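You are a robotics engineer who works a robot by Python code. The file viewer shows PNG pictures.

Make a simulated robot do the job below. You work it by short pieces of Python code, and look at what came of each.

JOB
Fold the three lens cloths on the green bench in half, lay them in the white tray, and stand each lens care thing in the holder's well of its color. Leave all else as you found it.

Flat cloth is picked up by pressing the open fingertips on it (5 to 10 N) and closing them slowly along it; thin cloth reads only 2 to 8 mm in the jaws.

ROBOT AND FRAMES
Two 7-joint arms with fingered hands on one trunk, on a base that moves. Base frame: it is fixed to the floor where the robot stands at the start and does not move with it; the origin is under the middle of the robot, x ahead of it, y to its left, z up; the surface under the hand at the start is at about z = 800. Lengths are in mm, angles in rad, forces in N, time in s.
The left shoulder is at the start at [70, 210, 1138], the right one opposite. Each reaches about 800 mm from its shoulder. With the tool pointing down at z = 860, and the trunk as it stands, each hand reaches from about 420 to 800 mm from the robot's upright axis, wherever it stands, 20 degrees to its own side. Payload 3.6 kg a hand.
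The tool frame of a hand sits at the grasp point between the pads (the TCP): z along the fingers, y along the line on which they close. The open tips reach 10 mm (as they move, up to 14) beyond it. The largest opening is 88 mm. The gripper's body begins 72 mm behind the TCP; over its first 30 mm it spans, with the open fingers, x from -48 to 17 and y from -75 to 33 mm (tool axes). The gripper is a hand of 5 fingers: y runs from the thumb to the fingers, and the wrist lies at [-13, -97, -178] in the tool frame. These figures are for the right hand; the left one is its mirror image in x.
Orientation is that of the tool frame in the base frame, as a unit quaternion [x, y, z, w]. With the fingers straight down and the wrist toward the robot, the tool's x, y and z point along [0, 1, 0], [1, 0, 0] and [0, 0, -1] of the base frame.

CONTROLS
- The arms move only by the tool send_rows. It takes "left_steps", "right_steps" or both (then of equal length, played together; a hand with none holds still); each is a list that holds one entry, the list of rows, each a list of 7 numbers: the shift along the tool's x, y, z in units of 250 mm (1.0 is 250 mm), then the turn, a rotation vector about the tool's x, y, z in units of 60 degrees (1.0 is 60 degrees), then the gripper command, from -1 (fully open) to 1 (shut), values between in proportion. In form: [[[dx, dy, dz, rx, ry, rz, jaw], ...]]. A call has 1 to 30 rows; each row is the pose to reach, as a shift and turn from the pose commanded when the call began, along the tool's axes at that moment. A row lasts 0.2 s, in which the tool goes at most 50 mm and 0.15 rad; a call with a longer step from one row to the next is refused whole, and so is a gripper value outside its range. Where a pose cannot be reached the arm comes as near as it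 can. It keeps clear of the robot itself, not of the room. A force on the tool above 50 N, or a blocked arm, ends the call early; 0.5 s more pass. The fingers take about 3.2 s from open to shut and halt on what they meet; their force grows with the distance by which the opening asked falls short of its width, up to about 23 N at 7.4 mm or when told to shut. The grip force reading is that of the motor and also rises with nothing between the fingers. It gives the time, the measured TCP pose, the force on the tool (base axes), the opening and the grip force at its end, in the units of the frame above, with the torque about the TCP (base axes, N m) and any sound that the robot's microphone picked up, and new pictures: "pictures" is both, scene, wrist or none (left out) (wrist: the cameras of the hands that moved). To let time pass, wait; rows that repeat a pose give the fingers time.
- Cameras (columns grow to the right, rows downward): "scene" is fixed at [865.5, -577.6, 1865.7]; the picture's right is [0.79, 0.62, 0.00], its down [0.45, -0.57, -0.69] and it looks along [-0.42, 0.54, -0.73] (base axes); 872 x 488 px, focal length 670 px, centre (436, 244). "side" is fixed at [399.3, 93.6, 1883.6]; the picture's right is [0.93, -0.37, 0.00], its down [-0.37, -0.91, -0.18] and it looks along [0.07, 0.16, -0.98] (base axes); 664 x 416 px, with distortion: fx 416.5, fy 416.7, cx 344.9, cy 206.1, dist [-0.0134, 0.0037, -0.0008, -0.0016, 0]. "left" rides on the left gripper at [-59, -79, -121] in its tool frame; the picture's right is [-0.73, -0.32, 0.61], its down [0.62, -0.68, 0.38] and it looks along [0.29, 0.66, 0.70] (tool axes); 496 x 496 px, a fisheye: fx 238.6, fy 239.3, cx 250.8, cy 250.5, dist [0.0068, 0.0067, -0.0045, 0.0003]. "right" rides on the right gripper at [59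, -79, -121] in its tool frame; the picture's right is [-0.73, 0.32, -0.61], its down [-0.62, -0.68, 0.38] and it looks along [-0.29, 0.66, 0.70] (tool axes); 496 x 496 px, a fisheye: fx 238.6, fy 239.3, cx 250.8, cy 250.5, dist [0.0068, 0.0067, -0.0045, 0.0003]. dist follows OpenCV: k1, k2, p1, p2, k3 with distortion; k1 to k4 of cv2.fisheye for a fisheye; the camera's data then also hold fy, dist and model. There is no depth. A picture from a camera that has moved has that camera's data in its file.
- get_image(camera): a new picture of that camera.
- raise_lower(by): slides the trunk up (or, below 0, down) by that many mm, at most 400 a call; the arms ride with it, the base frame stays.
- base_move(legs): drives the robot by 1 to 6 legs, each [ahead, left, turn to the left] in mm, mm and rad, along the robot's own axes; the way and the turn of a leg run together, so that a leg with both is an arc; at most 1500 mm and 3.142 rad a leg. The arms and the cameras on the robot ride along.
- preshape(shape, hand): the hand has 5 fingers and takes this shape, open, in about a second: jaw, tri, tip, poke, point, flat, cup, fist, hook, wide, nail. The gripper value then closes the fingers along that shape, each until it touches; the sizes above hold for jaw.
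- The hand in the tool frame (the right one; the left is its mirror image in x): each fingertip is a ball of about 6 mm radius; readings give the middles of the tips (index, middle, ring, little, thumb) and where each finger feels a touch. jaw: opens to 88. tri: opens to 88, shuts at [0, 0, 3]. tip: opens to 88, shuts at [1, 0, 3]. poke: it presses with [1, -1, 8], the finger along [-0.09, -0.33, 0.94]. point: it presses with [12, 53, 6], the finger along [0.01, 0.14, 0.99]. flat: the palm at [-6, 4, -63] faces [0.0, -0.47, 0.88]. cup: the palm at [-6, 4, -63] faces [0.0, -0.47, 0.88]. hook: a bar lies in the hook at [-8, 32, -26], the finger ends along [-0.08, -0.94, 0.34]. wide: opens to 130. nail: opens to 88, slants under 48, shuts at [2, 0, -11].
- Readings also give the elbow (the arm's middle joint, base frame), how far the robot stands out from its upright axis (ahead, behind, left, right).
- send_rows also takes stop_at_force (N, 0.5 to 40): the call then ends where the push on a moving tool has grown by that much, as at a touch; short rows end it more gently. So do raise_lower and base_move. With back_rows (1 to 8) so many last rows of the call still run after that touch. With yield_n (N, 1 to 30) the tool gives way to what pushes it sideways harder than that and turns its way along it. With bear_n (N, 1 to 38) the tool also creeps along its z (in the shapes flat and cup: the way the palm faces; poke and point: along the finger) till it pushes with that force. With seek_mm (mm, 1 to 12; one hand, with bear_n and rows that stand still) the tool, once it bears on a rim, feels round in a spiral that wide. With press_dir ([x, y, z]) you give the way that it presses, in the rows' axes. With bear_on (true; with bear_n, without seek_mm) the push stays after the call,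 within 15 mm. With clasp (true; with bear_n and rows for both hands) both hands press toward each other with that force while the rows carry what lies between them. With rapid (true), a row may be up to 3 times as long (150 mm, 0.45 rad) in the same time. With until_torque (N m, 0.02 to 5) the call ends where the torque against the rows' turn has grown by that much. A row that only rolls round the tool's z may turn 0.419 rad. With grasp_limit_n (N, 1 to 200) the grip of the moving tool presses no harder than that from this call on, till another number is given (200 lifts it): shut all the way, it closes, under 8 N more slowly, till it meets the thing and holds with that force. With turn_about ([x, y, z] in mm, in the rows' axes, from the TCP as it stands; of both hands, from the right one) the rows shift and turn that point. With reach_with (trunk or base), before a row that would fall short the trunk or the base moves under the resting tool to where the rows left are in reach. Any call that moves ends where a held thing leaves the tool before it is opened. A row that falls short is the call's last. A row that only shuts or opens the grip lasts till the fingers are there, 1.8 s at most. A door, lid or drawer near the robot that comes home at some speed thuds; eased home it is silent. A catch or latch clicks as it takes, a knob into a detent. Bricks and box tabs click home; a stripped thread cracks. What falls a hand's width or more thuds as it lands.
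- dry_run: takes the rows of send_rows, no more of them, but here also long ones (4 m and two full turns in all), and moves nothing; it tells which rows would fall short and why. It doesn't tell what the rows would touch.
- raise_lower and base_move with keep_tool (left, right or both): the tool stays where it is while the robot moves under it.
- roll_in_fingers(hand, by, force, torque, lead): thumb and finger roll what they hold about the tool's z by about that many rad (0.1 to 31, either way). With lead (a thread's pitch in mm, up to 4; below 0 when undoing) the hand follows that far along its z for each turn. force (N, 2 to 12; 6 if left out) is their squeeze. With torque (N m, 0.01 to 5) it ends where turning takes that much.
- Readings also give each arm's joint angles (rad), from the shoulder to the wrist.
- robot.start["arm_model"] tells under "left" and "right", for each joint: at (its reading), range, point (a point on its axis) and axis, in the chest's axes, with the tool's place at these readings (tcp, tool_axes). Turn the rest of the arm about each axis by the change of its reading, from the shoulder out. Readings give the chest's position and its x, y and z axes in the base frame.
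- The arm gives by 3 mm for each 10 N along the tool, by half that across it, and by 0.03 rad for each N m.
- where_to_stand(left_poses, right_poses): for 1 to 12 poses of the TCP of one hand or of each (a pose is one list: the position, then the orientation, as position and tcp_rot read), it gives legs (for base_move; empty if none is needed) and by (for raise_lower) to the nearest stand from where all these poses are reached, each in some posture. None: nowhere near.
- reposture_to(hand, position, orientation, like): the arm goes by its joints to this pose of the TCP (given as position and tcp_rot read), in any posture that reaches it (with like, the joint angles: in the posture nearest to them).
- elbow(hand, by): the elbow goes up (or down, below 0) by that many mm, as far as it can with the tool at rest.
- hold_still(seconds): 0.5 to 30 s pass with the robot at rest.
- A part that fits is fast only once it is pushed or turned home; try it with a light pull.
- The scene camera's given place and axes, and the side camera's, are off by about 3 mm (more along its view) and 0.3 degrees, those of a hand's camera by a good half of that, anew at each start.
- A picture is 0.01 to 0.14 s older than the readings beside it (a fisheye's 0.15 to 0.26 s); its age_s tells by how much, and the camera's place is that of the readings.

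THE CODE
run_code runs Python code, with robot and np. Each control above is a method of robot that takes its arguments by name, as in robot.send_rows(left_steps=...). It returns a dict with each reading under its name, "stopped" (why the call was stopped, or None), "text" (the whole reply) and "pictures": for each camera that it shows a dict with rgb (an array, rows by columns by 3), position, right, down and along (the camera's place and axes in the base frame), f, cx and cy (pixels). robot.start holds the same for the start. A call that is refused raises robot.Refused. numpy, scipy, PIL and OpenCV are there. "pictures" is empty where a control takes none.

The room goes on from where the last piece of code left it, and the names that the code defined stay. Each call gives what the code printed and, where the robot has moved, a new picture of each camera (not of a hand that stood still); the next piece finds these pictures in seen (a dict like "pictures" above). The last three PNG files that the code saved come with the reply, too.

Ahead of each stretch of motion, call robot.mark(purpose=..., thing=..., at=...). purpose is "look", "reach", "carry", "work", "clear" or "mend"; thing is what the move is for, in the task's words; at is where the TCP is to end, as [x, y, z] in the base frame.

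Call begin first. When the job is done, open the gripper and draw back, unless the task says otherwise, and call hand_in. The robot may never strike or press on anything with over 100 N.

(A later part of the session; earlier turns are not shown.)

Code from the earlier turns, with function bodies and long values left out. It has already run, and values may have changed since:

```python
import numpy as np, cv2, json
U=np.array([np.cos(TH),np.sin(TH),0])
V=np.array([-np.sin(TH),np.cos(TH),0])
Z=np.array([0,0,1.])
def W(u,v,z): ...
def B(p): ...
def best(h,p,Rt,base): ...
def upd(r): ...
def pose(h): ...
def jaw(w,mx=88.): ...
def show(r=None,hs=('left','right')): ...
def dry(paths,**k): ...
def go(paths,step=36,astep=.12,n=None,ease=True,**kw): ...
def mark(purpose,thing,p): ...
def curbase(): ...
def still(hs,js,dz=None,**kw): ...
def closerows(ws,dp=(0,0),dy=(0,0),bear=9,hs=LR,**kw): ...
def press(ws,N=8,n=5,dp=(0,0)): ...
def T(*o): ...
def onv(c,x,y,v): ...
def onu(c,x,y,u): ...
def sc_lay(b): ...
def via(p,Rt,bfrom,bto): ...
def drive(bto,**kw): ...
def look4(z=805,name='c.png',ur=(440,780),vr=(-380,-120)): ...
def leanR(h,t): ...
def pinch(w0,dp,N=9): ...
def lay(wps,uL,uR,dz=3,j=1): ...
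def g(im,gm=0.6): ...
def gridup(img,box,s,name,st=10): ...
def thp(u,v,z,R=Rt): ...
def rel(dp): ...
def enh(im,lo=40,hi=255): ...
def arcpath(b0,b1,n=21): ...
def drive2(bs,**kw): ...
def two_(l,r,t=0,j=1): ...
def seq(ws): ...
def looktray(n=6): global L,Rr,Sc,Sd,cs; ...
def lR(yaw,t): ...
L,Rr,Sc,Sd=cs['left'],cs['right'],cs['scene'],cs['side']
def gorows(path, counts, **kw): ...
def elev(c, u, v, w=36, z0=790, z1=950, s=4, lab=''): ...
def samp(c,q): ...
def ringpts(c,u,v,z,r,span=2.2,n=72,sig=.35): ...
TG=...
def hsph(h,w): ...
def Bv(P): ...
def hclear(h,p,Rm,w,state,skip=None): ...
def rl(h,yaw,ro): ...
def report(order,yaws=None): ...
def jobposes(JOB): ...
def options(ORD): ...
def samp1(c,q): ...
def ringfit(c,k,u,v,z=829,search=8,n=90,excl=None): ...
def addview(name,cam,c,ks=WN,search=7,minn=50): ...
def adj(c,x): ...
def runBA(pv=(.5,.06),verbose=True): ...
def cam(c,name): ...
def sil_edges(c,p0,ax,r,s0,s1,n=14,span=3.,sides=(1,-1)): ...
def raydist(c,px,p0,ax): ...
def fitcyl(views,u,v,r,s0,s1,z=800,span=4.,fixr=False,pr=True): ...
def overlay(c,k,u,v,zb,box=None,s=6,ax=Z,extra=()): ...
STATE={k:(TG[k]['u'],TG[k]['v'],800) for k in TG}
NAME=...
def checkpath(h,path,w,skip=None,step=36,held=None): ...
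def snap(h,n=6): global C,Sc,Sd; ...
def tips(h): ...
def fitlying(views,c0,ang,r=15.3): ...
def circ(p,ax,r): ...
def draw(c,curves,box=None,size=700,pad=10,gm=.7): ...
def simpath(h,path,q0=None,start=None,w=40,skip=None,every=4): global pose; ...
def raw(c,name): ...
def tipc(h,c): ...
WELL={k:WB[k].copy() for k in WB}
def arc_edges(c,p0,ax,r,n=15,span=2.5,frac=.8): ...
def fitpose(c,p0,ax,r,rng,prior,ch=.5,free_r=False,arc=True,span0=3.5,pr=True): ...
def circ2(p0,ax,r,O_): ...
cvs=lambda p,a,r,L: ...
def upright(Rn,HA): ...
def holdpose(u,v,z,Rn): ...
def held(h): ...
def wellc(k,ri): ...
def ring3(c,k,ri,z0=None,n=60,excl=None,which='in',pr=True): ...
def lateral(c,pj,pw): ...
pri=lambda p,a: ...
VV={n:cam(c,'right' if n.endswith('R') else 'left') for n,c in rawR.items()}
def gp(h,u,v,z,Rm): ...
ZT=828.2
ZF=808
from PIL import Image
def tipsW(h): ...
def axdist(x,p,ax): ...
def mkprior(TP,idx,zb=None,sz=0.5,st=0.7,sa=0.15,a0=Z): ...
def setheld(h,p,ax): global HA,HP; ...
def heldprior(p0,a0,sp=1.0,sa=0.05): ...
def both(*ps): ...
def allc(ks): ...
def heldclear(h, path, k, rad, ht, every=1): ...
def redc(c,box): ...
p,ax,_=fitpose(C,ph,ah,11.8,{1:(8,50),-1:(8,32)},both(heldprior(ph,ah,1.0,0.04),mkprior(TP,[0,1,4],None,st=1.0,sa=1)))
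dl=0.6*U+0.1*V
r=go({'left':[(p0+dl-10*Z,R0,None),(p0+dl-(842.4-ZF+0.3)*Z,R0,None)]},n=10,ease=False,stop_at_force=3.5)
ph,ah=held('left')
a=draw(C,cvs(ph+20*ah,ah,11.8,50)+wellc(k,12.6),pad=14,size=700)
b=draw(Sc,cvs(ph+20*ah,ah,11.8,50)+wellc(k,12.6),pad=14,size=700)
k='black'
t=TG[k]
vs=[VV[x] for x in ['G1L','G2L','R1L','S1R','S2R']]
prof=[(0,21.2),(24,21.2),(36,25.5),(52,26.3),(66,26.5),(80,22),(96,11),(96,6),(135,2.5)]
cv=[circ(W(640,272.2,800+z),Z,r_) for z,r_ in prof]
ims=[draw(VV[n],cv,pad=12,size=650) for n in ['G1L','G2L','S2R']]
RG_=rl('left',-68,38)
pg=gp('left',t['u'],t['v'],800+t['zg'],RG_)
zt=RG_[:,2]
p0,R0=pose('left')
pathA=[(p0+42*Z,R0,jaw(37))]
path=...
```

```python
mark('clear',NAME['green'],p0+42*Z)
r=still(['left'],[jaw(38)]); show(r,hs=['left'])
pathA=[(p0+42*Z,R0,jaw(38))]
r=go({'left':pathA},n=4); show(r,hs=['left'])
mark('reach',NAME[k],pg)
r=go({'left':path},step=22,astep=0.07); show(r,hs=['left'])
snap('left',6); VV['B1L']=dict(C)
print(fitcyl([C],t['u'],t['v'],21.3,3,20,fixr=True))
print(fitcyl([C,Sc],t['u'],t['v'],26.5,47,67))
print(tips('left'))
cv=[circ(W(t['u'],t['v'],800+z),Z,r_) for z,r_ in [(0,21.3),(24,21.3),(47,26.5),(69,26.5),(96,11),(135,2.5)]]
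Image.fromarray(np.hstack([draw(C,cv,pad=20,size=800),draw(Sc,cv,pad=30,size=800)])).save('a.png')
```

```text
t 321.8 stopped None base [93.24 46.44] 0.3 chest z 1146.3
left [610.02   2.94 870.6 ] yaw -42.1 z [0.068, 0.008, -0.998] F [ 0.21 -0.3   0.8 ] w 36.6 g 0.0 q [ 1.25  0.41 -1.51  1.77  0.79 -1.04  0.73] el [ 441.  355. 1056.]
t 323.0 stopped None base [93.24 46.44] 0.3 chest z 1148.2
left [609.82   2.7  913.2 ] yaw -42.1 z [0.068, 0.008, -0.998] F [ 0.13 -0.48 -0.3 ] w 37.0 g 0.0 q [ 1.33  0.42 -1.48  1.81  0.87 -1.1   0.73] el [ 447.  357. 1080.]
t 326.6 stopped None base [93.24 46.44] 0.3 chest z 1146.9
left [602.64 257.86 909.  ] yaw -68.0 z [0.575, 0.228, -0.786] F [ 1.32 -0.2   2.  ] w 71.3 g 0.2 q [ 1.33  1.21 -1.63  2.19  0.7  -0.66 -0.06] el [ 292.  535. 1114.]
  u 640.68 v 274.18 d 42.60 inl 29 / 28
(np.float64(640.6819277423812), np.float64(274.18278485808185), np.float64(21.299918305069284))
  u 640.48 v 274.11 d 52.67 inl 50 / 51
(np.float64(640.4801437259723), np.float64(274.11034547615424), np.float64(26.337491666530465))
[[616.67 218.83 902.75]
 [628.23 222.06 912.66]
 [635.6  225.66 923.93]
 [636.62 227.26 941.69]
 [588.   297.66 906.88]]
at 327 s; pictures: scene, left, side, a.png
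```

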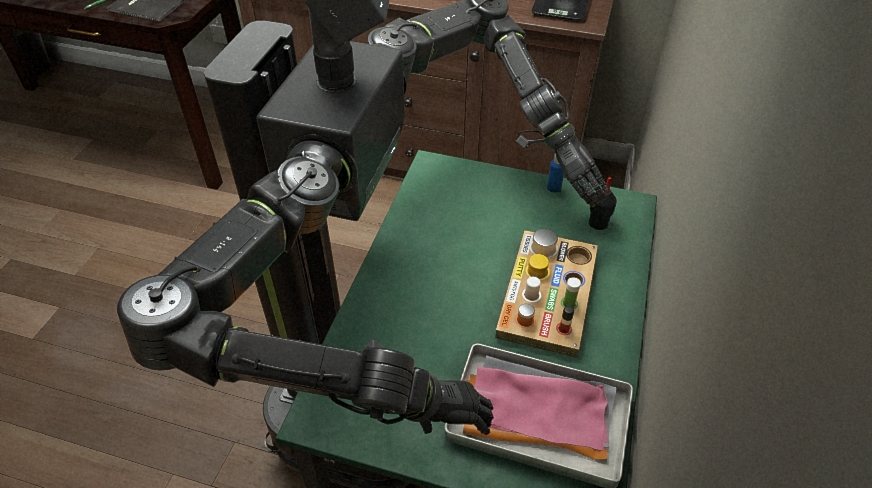

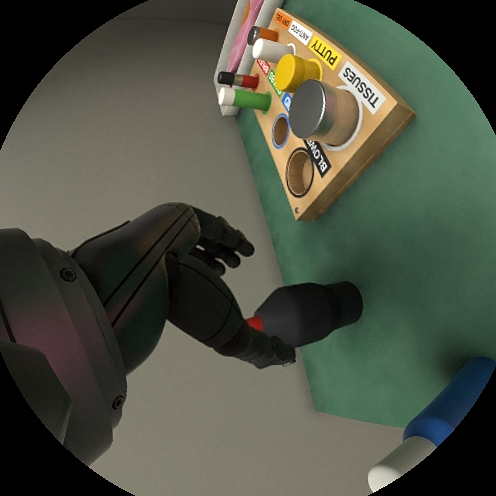

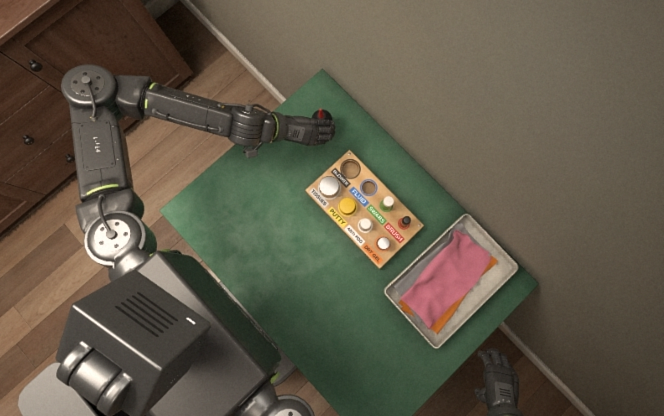

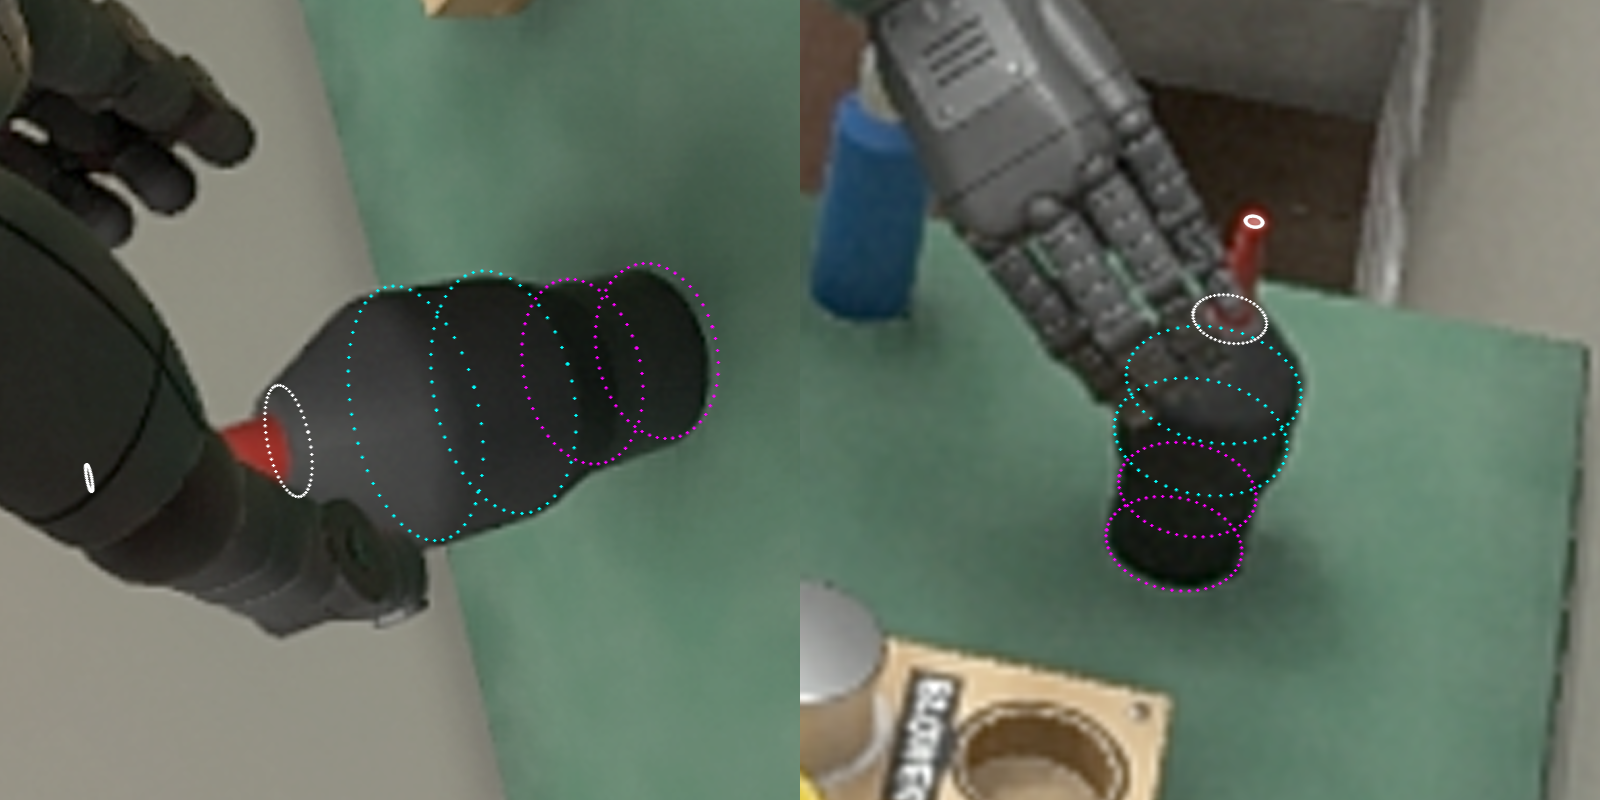

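```python
t['u'],t['v']=640.6,274.0; STATE[k]=(t['u'],t['v'],800)
pg=gp('left',t['u'],t['v'],800+t['zg'],RG_)
r=go({'left':[(pg,RG_,None)]},n=11,stop_at_force=4)
show(r,hs=['left']); print(B(pg)); print(tips('left'), r.get('left_touch'))
if r['stopped'] is None:
    r=still(['left'],[jaw(41)],grasp_limit_n=10)
    show(r,hs=['left']); print(r.get('left_touch'),r['left_fingertips'])
snap('left',6); VV['B2L']=dict(C)
TP=tipsW('left')
p,ax,rr=fitpose(C,W(t['u'],t['v'],800.5),Z,21.3,{1:(3,22),-1:(3,22)},mkprior(TP,[0,1,4],800.5,sa=0.03,st=0.7,sz=0.7))
print([round(axdist(x,p,ax),1) for x in TP])
def blw(p,ax): return [circ(p+z*ax,ax,r_) for z,r_ in [(0,21.3),(24,21.3),(47,26.5),(69,26.5),(96,11),(135,2.5)]]
Image.fromarray(np.hstack([draw(C,blw(p,ax),pad=14,size=800),draw(Sc,blw(p,ax),pad=20,size=800)])).save('a.png')
```

```text
t 329.8 stopped None base [93.24 46.44] 0.3 chest z 1148.1
left [637.24 272.45 860.3 ] yaw -68.0 z [0.571, 0.234, -0.787] F [ 1.25 -0.39  1.8 ] w 71.3 g 0.1 q [ 1.28  1.13 -1.69  1.98  0.65 -0.52 -0.08] el [ 311.  523. 1100.]
[637.61 272.25 860.13]
[[651.19 233.46 853.61]
 [662.82 236.59 863.48]
 [670.26 240.08 874.74]
 [671.39 241.52 892.5 ]
 [622.63 312.28 858.62]] None
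t 331.2 stopped None base [93.24 46.44] 0.3 chest z 1148.1
left [637.28 272.54 860.3 ] yaw -68.1 z [0.572, 0.234, -0.786] F [1.56 0.14 2.  ] w 43.9 g 10.1 q [ 1.28  1.13 -1.69  1.98  0.65 -0.52 -0.08] el [ 311.  523. 1100.]
[[-4.9, 26.7, 3.4], [8.9, 24.7, 2.9], [20.9, 20.5, -1.1], None, [-0.7, -24.0, 2.6]] [[-4.2, 29.5, 2.6], [8.4, 29.0, 2.8], [23.0, 26.4, 1.4], [36.3, 26.7, -9.5], [0.0, -26.0, 2.6]]
  base [640.53 271.35 800.69] axis [-0.008, 0.003, 1.0] d 40.82 inl 43/47
[np.float64(27.8), np.float64(27.8), np.float64(29.8), np.float64(32.5), np.float64(28.0)]
at 331 s; pictures: scene, left, side, a.png
```

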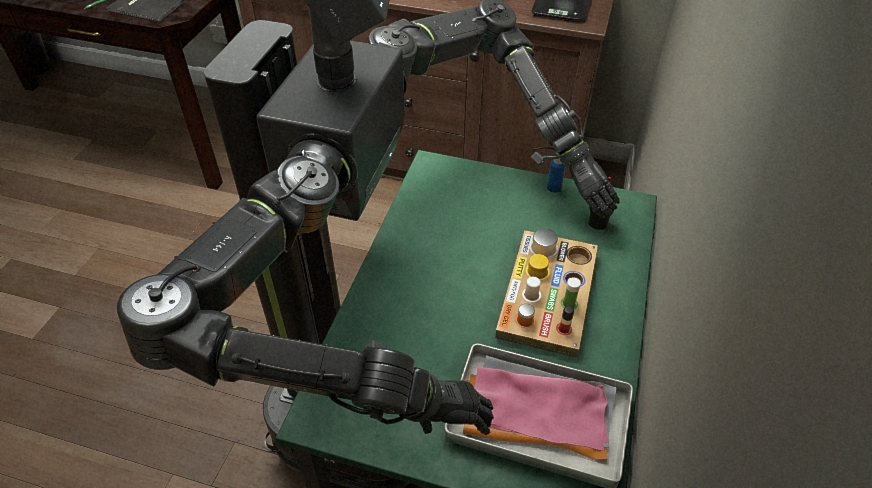

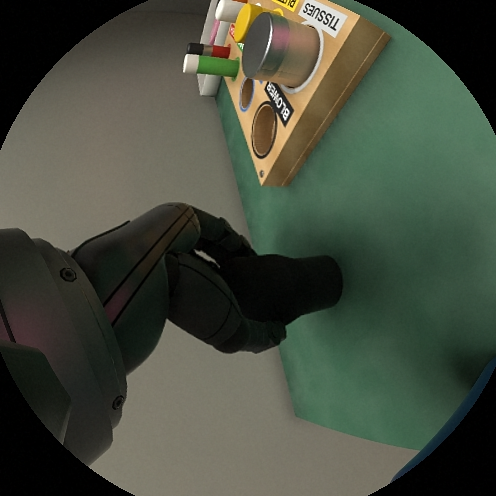

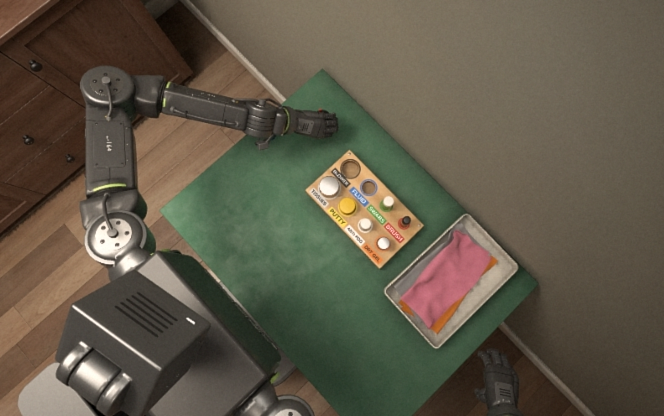

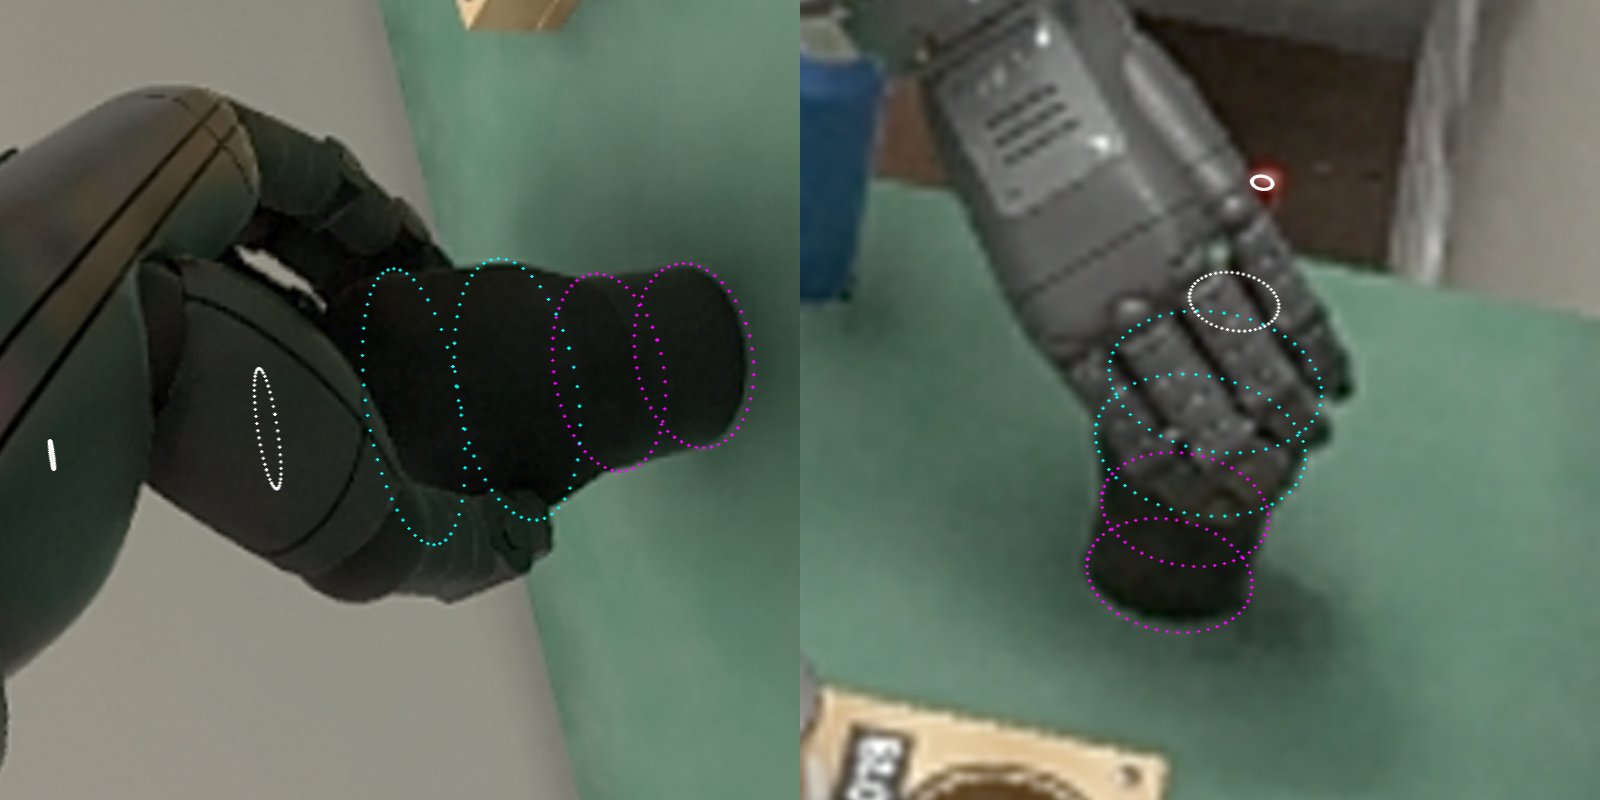

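```python
ax=(ax+Z)/np.linalg.norm(ax+Z)
setheld('left',p,ax)
Rn=rl('left',-72,38)
pa,Rq=holdpose(*WELL[k],ZT+14,Rn)
p0,R0=pose('left')
path=[(p0+30*Z-1*V,R0,None),(p0+54*Z-40*V-8*U,Rq,None),(pa+11*Z+30*V+6*U,Rq,None),(pa,Rq,None)]
print(simpath('left',path,w=46,skip=k,every=2))
print(heldclear('left',path,k,26.5,96))
print(dry({'left':path})['text'])
pf,_=holdpose(*WELL[k],ZF,Rn); S3=dict(STATE); S3[k]=(*WELL[k],ZF); print([hclear('left',pf,Rq,w,S3,k) for w in (44,64,70)])
```

```text
HP [-34.81   2.55  48.45] HA [ 0.62 -0.01 -0.79]
0 [637. 272. 874.] [ 1.27  1.14 -1.62  1.99  0.72 -0.55 -0.15] m 0.52 dq 0.07 el [ 309.  523. 1100.] 23 black
2 [637. 271. 894.] [ 1.33  1.15 -1.64  2.02  0.79 -0.58 -0.19] m 0.49 dq 0.04 el [ 308.  525. 1110.] 31 black
4 [633. 252. 909.] [ 1.36  1.13 -1.62  2.05  0.83 -0.62 -0.21] m 0.46 dq 0.03 el [ 315.  522. 1113.] 34 black
6 [628. 228. 914.] [ 1.35  1.09 -1.6   2.08  0.81 -0.67 -0.18] m 0.43 dq 0.02 el [ 326.  515. 1111.] 42 black
8 [623. 206. 914.] [ 1.33  1.04 -1.58  2.1   0.75 -0.73 -0.1 ] m 0.41 dq 0.04 el [ 338.  506. 1104.] 56 black
10 [618. 182. 913.] [ 1.31  0.98 -1.56  2.12  0.69 -0.79 -0.04] m 0.39 dq 0.03 el [ 351.  495. 1097.] 72 holder
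12 [614. 160. 911.] [ 1.28  0.92 -1.55  2.13  0.64 -0.85  0.02] m 0.38 dq 0.03 el [ 364.  483. 1089.] 69 silver
14 [610. 139. 902.] [ 1.25  0.85 -1.54  2.13  0.57 -0.89  0.07] m 0.39 dq 0.03 el [ 375.  469. 1078.] 56 silver
min clear 23.2 ('black', array([637., 272., 874.])) min margin 0.38
[ 1.25  0.85 -1.54  2.13  0.57 -0.89  0.07]
(np.float64(14.8), 'holder', array([613., 139., 843.]))
rows 7 every row is in reach
left fingertips at the last pose, as now bent (base frame): [[533.0, 329.0, 896.0], [541.0, 337.0, 905.0], [547.0, 345.0, 915.0], [550.0, 347.0, 931.0], [500.0, 375.0, 900.0]]
every row is in reach
left fingertips at the last pose, as now bent (base frame): [[533.0, 329.0, 896.0], [541.0, 337.0, 905.0], [547.0, 345.0, 915.0], [550.0, 347.0, 931.0], [500.0, 375.0, 900.0]]
[(np.float64(14.427689801875346), 'black'), (np.float64(14.427689801875346), 'black'), (np.float64(14.427689801875346), 'black')]
at 331 s; pictures: scene, side
```

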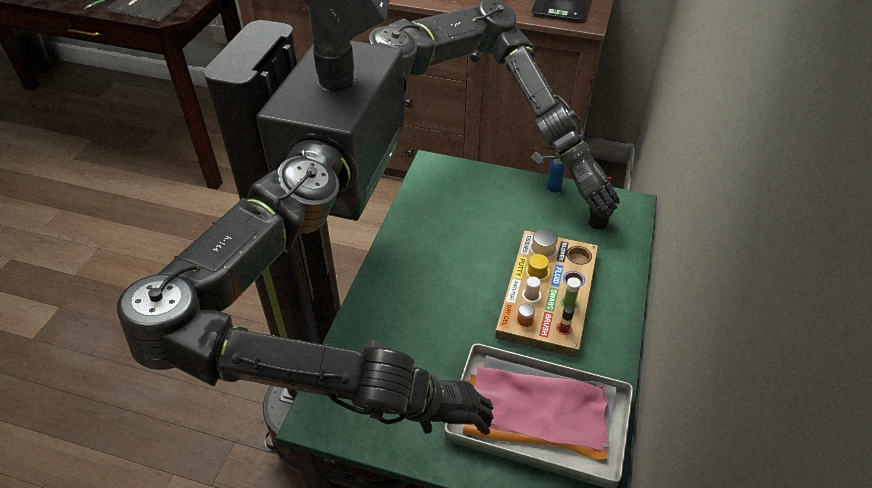

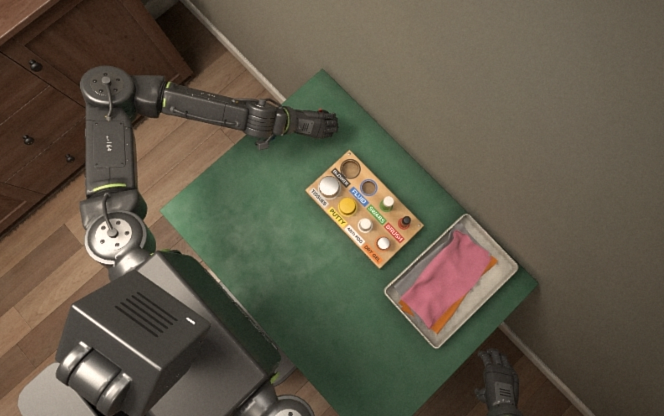

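```python
mark('carry',NAME[k],pf)
r=go({'left':path},step=20,astep=0.07)
show(r,hs=['left']); print(r['left_touch'],r['left_fingertips'])
snap('left',8)
ph,ah=held('left')
print('pred',B(ph),ah)
TP=tipsW('left')
p,ax,_=fitpose(C,ph,ah,21.3,{1:(4,22),-1:(4,22)},both(heldprior(ph,ah,1.0,0.02),mkprior(TP,[0,1,4],None,st=1.0,sa=1)))
print(WELL[k])
o=ring3(C,k,22)
a=draw(C,blw(ph,ah)[:3]+wellc(k,22),pad=10,size=800)
b=draw(Sc,blw(ph,ah)+wellc(k,22),pad=10,size=800)
Image.fromarray(np.hstack([a,b])).save('a.png')
```

```text
t 334.1 stopped None base [93.24 46.44] 0.3 chest z 1147.5
left [609.71 137.72 901.9 ] yaw -71.8 z [0.58, 0.198, -0.79] F [1.58 0.45 0.8 ] w 43.2 g 6.9 q [ 1.33  0.85 -1.63  2.13  0.56 -0.88  0.13] el [ 379.  469. 1092.]
[[-5.2, 26.1, 3.8], [8.3, 24.7, 2.6], None, None, [0.5, -22.5, 2.2]] [[-4.4, 29.7, 3.5], [9.4, 29.1, 2.9], [23.4, 26.3, -0.6], [36.3, 26.7, -9.5], [0.0, -26.0, 2.6]]
pred [612.41 136.45 842.26] [0. 0. 1.]
  base [613.39 137.97 842.3 ] axis [0.011, -0.008, 1.0] d 40.80 inl 39/45
[612.52 137.27]
  ring 612.39 137.00 828.48 r 22.24 22 / 22
at 334 s; pictures: scene, left, side, a.png
```

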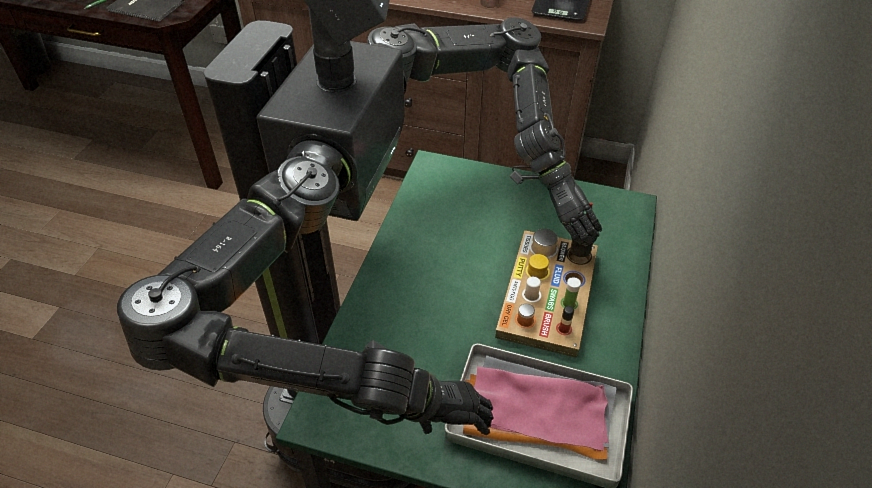

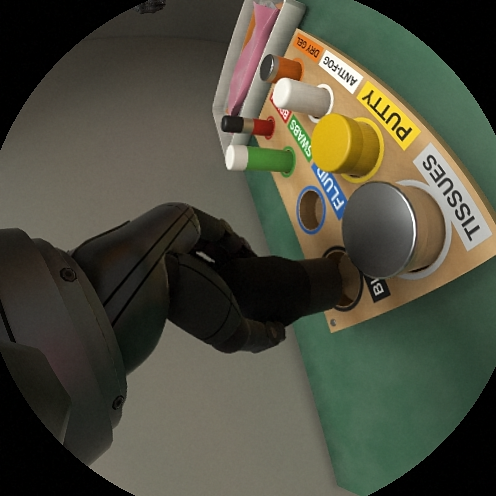

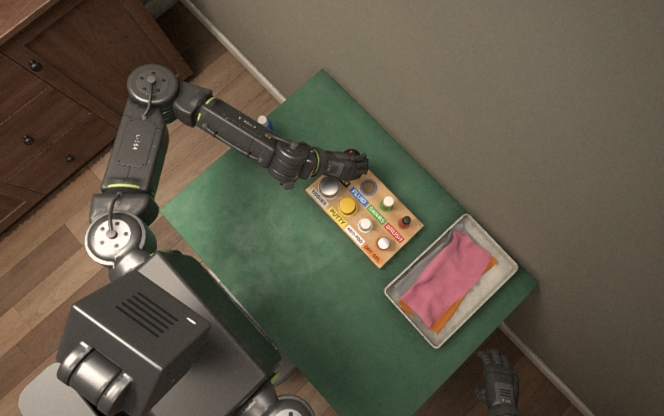

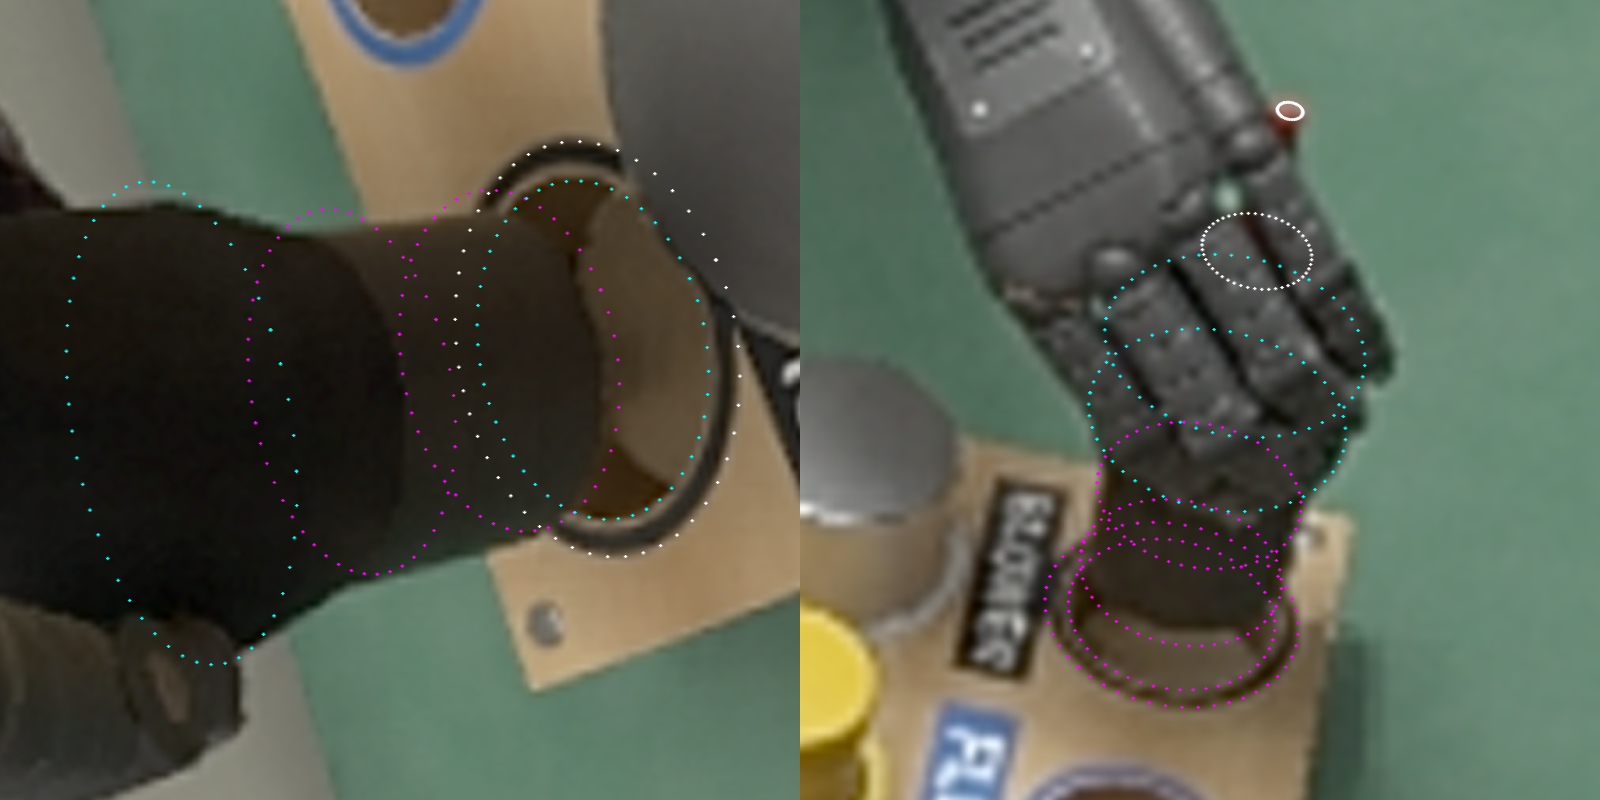

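```python
ax=Z-0.02*V+0.003*U; ax/=np.linalg.norm(ax)
setheld('left',W(612.7,138.1,842.3),ax)
p0,R0=pose('left')
p1,Rq=holdpose(612.4,137.0,833,R0); p2,_=holdpose(612.4,137.0,ZF-0.3,R0)
print(B(p1),B(p2))
r=go({'left':[(p1,Rq,None),(p2,Rq,None)]},n=10,ease=False,stop_at_force=3.5)
show(r,hs=['left']); print(r['left_touch'])
snap('left',4)
ph,ah=held('left'); print('pred base',B(ph))
a=draw(C,blw(ph,ah)[1:3]+wellc(k,22),pad=14,size=700)
b=draw(Sc,blw(ph,ah)[1:]+wellc(k,22),pad=14,size=700)
Image.fromarray(np.hstack([a,b])).save('a.png')
```

```text
HP [-34.17   1.07  48.91] HA [ 0.61  0.01 -0.79]
[609.24 137.81 892.59] [609.24 137.81 867.29]
t 336.6 stopped None base [93.24 46.44] 0.3 chest z 1147.5
left [609.79 137.91 868.  ] yaw -71.8 z [0.583, 0.183, -0.792] F [ 1.56 -0.4   3.  ] w 43.2 g 6.9 q [ 1.23  0.84 -1.63  2.09  0.45 -0.81  0.17] el [ 375.  468. 1071.]
[[-5.3, 25.6, 3.8], [8.8, 24.3, 2.2], [21.5, 22.4, -0.2], None, [0.1, -22.1, 2.2]]
pred base [613.   137.15 808.42]
at 337 s; pictures: scene, left, side, a.png
```

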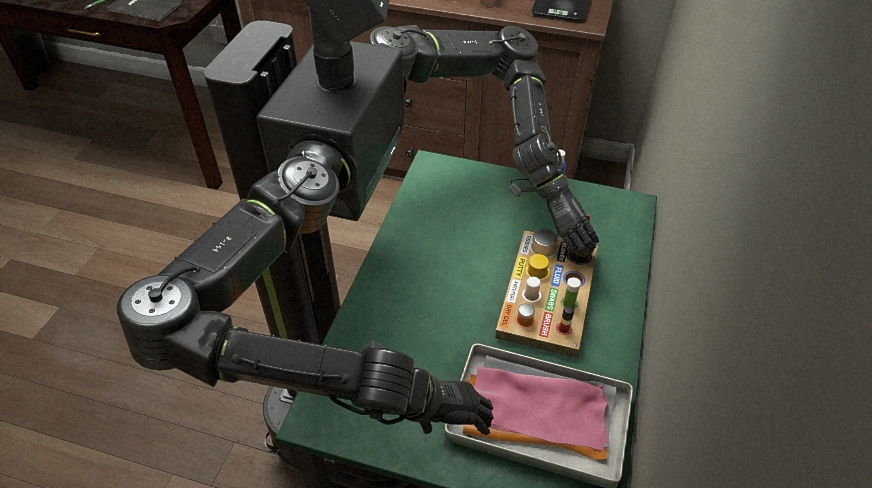

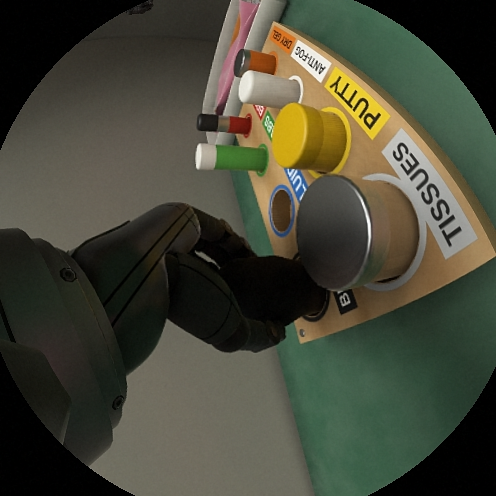

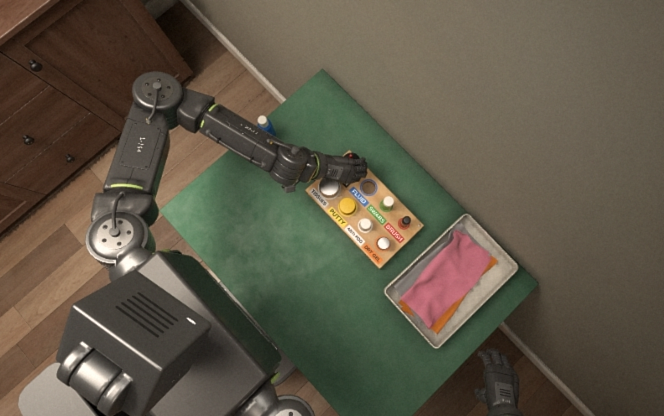

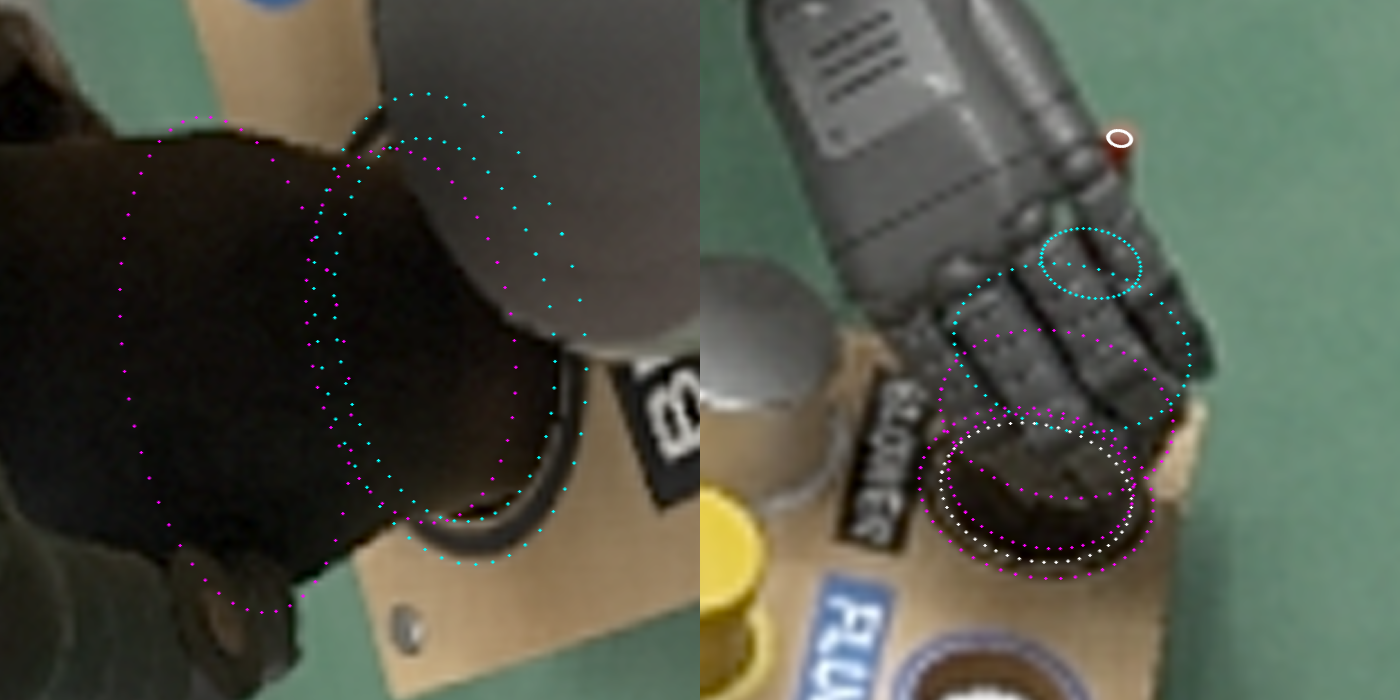

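```python
STATE['black']=(*WELL['black'],ZF)
k='blue'; t=TG[k]; t['u'],t['v']=524.6,362.2; STATE[k]=(t['u'],t['v'],800)
for zg in (93,):
  for ro in (0,8):
    s=''
    for yaw in (-70,-60,-50,-40,-30,-20):
        R_=rl('left',yaw,ro); pg_=gp('left',t['u'],t['v'],800+zg,R_); pw_=gp('left',*WELL[k],ZF+zg,R_)
        c2=hclear('left',pw_,R_,36,STATE,k)
        s+=f' {yaw}: {best("left",pg_,R_,curbase())[0]:.2f} -> {c2[0]:.0f}{c2[1][:4]}/{best("left",pw_,R_,curbase())[0]:.2f} |'
    print(zg,ro,s)
t['zg']=93
RG_=rl('left',-60,0); pg=gp('left',t['u'],t['v'],800+t['zg'],RG_)
p0,R0=pose('left'); zt=R0[:,2]
pathA=[(p0-62*zt,R0,jaw(68))]
path=[(p0-100*zt+35*V,rl('left',-70,30),jaw(62)),(pg+66*Z-60*V+6*U,rl('left',-62,6),jaw(44)),(pg+42*Z,RG_,jaw(41))]
print(simpath('left',pathA+path,w=68,skip=None,every=2))
print(dry({'left':pathA+path})['text'])
```

```text
93 0  -70: 0.49 -> 20gree/0.70 | -60: 0.56 -> 22gree/0.70 | -50: 0.49 -> 25gree/0.67 | -40: 0.43 -> 28gree/0.62 | -30: 0.36 -> 32gree/0.56 | -20: 0.30 -> 36gree/0.48 |
93 8  -70: 0.53 -> 19gree/0.70 | -60: 0.46 -> 20gree/0.68 | -50: 0.39 -> 23gree/0.61 | -40: 0.33 -> 27gree/0.54 | -30: 0.28 -> 31gree/0.48 | -20: 0.23 -> 36gree/0.43 |
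0 [602. 133. 878.] [ 1.29  0.84 -1.67  2.12  0.46 -0.84  0.21] m 0.39 dq 0.06 el [ 380.  465. 1082.] 7 black
2 [588. 127. 898.] [ 1.33  0.84 -1.67  2.2   0.48 -0.9   0.23] m 0.32 dq 0.04 el [ 380.  467. 1091.] 20 black
4 [575. 127. 915.] [ 1.37  0.86 -1.67  2.26  0.51 -0.95  0.25] m 0.25 dq 0.03 el [ 379.  470. 1101.] 31 black
6 [562. 135. 934.] [ 1.45  0.91 -1.67  2.31  0.65 -0.96  0.25] m 0.20 dq 0.08 el [ 373.  480. 1119.] 28 black
8 [552. 154. 947.] [ 1.53  0.98 -1.69  2.34  0.81 -0.93  0.21] m 0.17 dq 0.07 el [ 357.  495. 1137.] 24 black
10 [546. 173. 951.] [ 1.6   1.05 -1.72  2.34  0.93 -0.88  0.16] m 0.17 dq 0.07 el [ 339.  509. 1148.] 27 black
12 [542. 195. 955.] [ 1.68  1.13 -1.79  2.33  1.08 -0.82  0.08] m 0.18 dq 0.08 el [ 319.  521. 1158.] 39 black
14 [538. 219. 958.] [ 1.79  1.2  -1.88  2.3   1.25 -0.77 -0.03] m 0.21 dq 0.09 el [ 297.  532. 1168.] 58 black
16 [535. 245. 960.] [ 1.92  1.26 -2.01  2.26  1.43 -0.74 -0.17] m 0.25 dq 0.09 el [ 277.  541. 1177.] 79 black
18 [532. 270. 961.] [ 2.09  1.31 -2.18  2.21  1.62 -0.74 -0.32] m 0.30 dq 0.09 el [ 260.  546. 1184.] 62 blue
20 [530. 294. 962.] [ 2.26  1.33 -2.37  2.15  1.79 -0.75 -0.47] m 0.20 dq 0.09 el [ 246.  549. 1190.] 51 blue
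22 [527. 317. 960.] [ 2.17  1.4  -2.25  2.1   1.86 -0.84 -0.56] m 0.31 dq 0.21 el [ 233.  555. 1174.] 44 blue
24 [525. 339. 950.] [ 2.32  1.42 -2.45  2.04  1.96 -0.84 -0.67] m 0.12 dq 0.09 el [ 225.  556. 1175.] 35 blue
26 [523. 361. 938.] [ 2.42  1.43 -2.6   1.97  2.04 -0.85 -0.77] m -0.04 dq 0.07 el [ 220.  557. 1176.] 33 blue
min clear 7.0 ('black', array([602., 133., 878.])) min margin -0.04
[ 2.42  1.43 -2.6   1.97  2.04 -0.85 -0.77]
rows 15 every row is in reach
left fingertips at the last pose, as now bent (base frame): [[374.0, 506.0, 933.0], [382.0, 519.0, 933.0], [388.0, 531.0, 937.0], [396.0, 541.0, 947.0], [333.0, 547.0, 933.0]]
every row is in reach
left fingertips at the last pose, as now bent (base frame): [[374.0, 506.0, 933.0], [382.0, 519.0, 933.0], [388.0, 531.0, 937.0], [396.0, 541.0, 947.0], [333.0, 547.0, 933.0]]
at 337 s; pictures: scene, side
```

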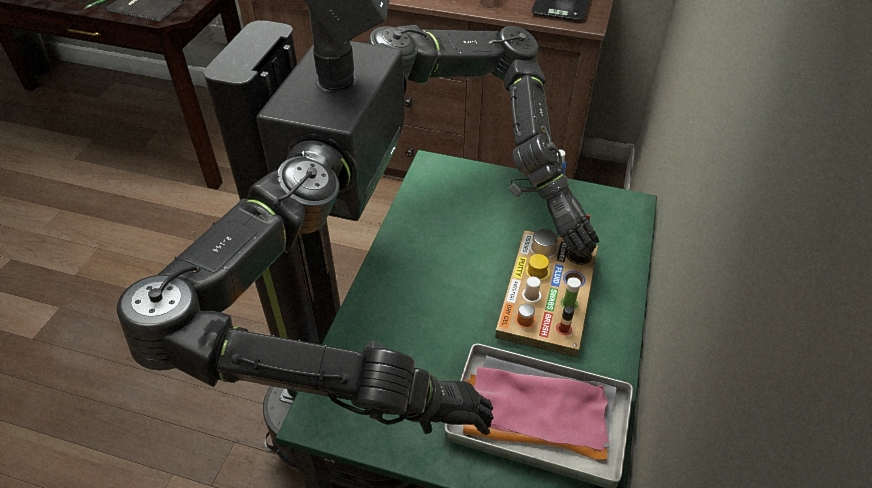

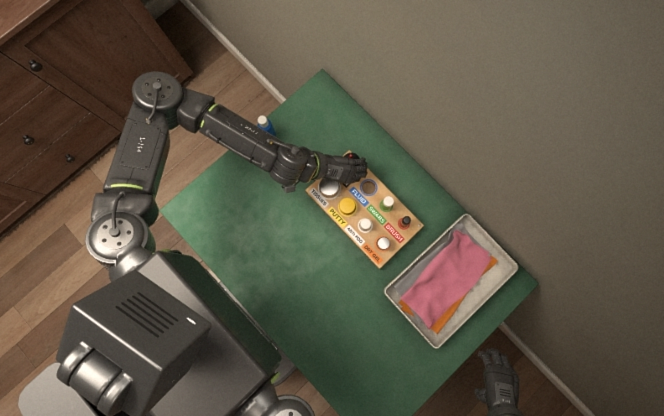

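```python
mark('clear',NAME['black'],p0-62*zt)
r=still(['left'],[jaw(68)]); show(r,hs=['left'])
r=go({'left':pathA},n=6); show(r,hs=['left'])
mark('reach',NAME[k],pg)
r=go({'left':path},step=22,astep=0.07); show(r,hs=['left'])
snap('left',6); VV['F1L']=dict(C)
print(fitcyl([C],t['u'],t['v'],16.9,6,70,fixr=True))
print(fitcyl([C,Sc],t['u'],t['v'],16.9,6,70))
print(tips('left'))
def btl(p,ax): return [circ(p+z*ax,ax,r_) for z,r_ in [(0,16.9),(76,16.9),(80,11),(108,11)]]
Image.fromarray(np.hstack([draw(C,btl(W(t['u'],t['v'],800),Z),pad=25,size=800),draw(Sc,btl(W(t['u'],t['v'],800),Z),pad=25,size=800)])).save('a.png')
```

```text
t 337.8 stopped None base [93.24 46.44] 0.3 chest z 1147.5
left [609.58 138.2  867.3 ] yaw -71.8 z [0.583, 0.184, -0.791] F [ 1.26 -0.07  1.4 ] w 70.0 g 0.1 q [ 1.23  0.84 -1.63  2.09  0.45 -0.81  0.17] el [ 375.  468. 1071.]
t 339.7 stopped None base [93.24 46.44] 0.3 chest z 1147.9
left [573.8  126.34 917.5 ] yaw -71.8 z [0.584, 0.181, -0.791] F [1.47 0.17 1.1 ] w 69.6 g 0.1 q [ 1.32  0.87 -1.61  2.28  0.52 -0.97  0.22] el [ 375.  473. 1092.]
t 342.9 stopped None base [93.24 46.44] 0.3 chest z 1147.9
left [523.15 361.61 937.2 ] yaw -59.9 z [-0.006, -0.004, -1.0] F [ 0.35 -0.46  0.4 ] w 41.2 g 0.1 q [ 1.39  1.49 -1.48  1.98  1.93 -0.96 -0.71] el [ 214.  560. 1141.]
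  u 523.06 v 364.99 d 33.80 inl 27 / 28
(np.float64(523.0611247662714), np.float64(364.9890302428645), np.float64(16.899871121385846))
  u 524.12 v 364.56 d 34.20 inl 46 / 52
(np.float64(524.1161805203211), np.float64(364.55833527519), np.float64(17.09785296676869))
[[532.06 335.21 933.47]
 [544.85 343.08 934.36]
 [556.63 349.11 937.07]
 [567.92 354.51 946.68]
 [510.22 385.09 934.87]]
at 343 s; pictures: scene, left, side, a.png
```

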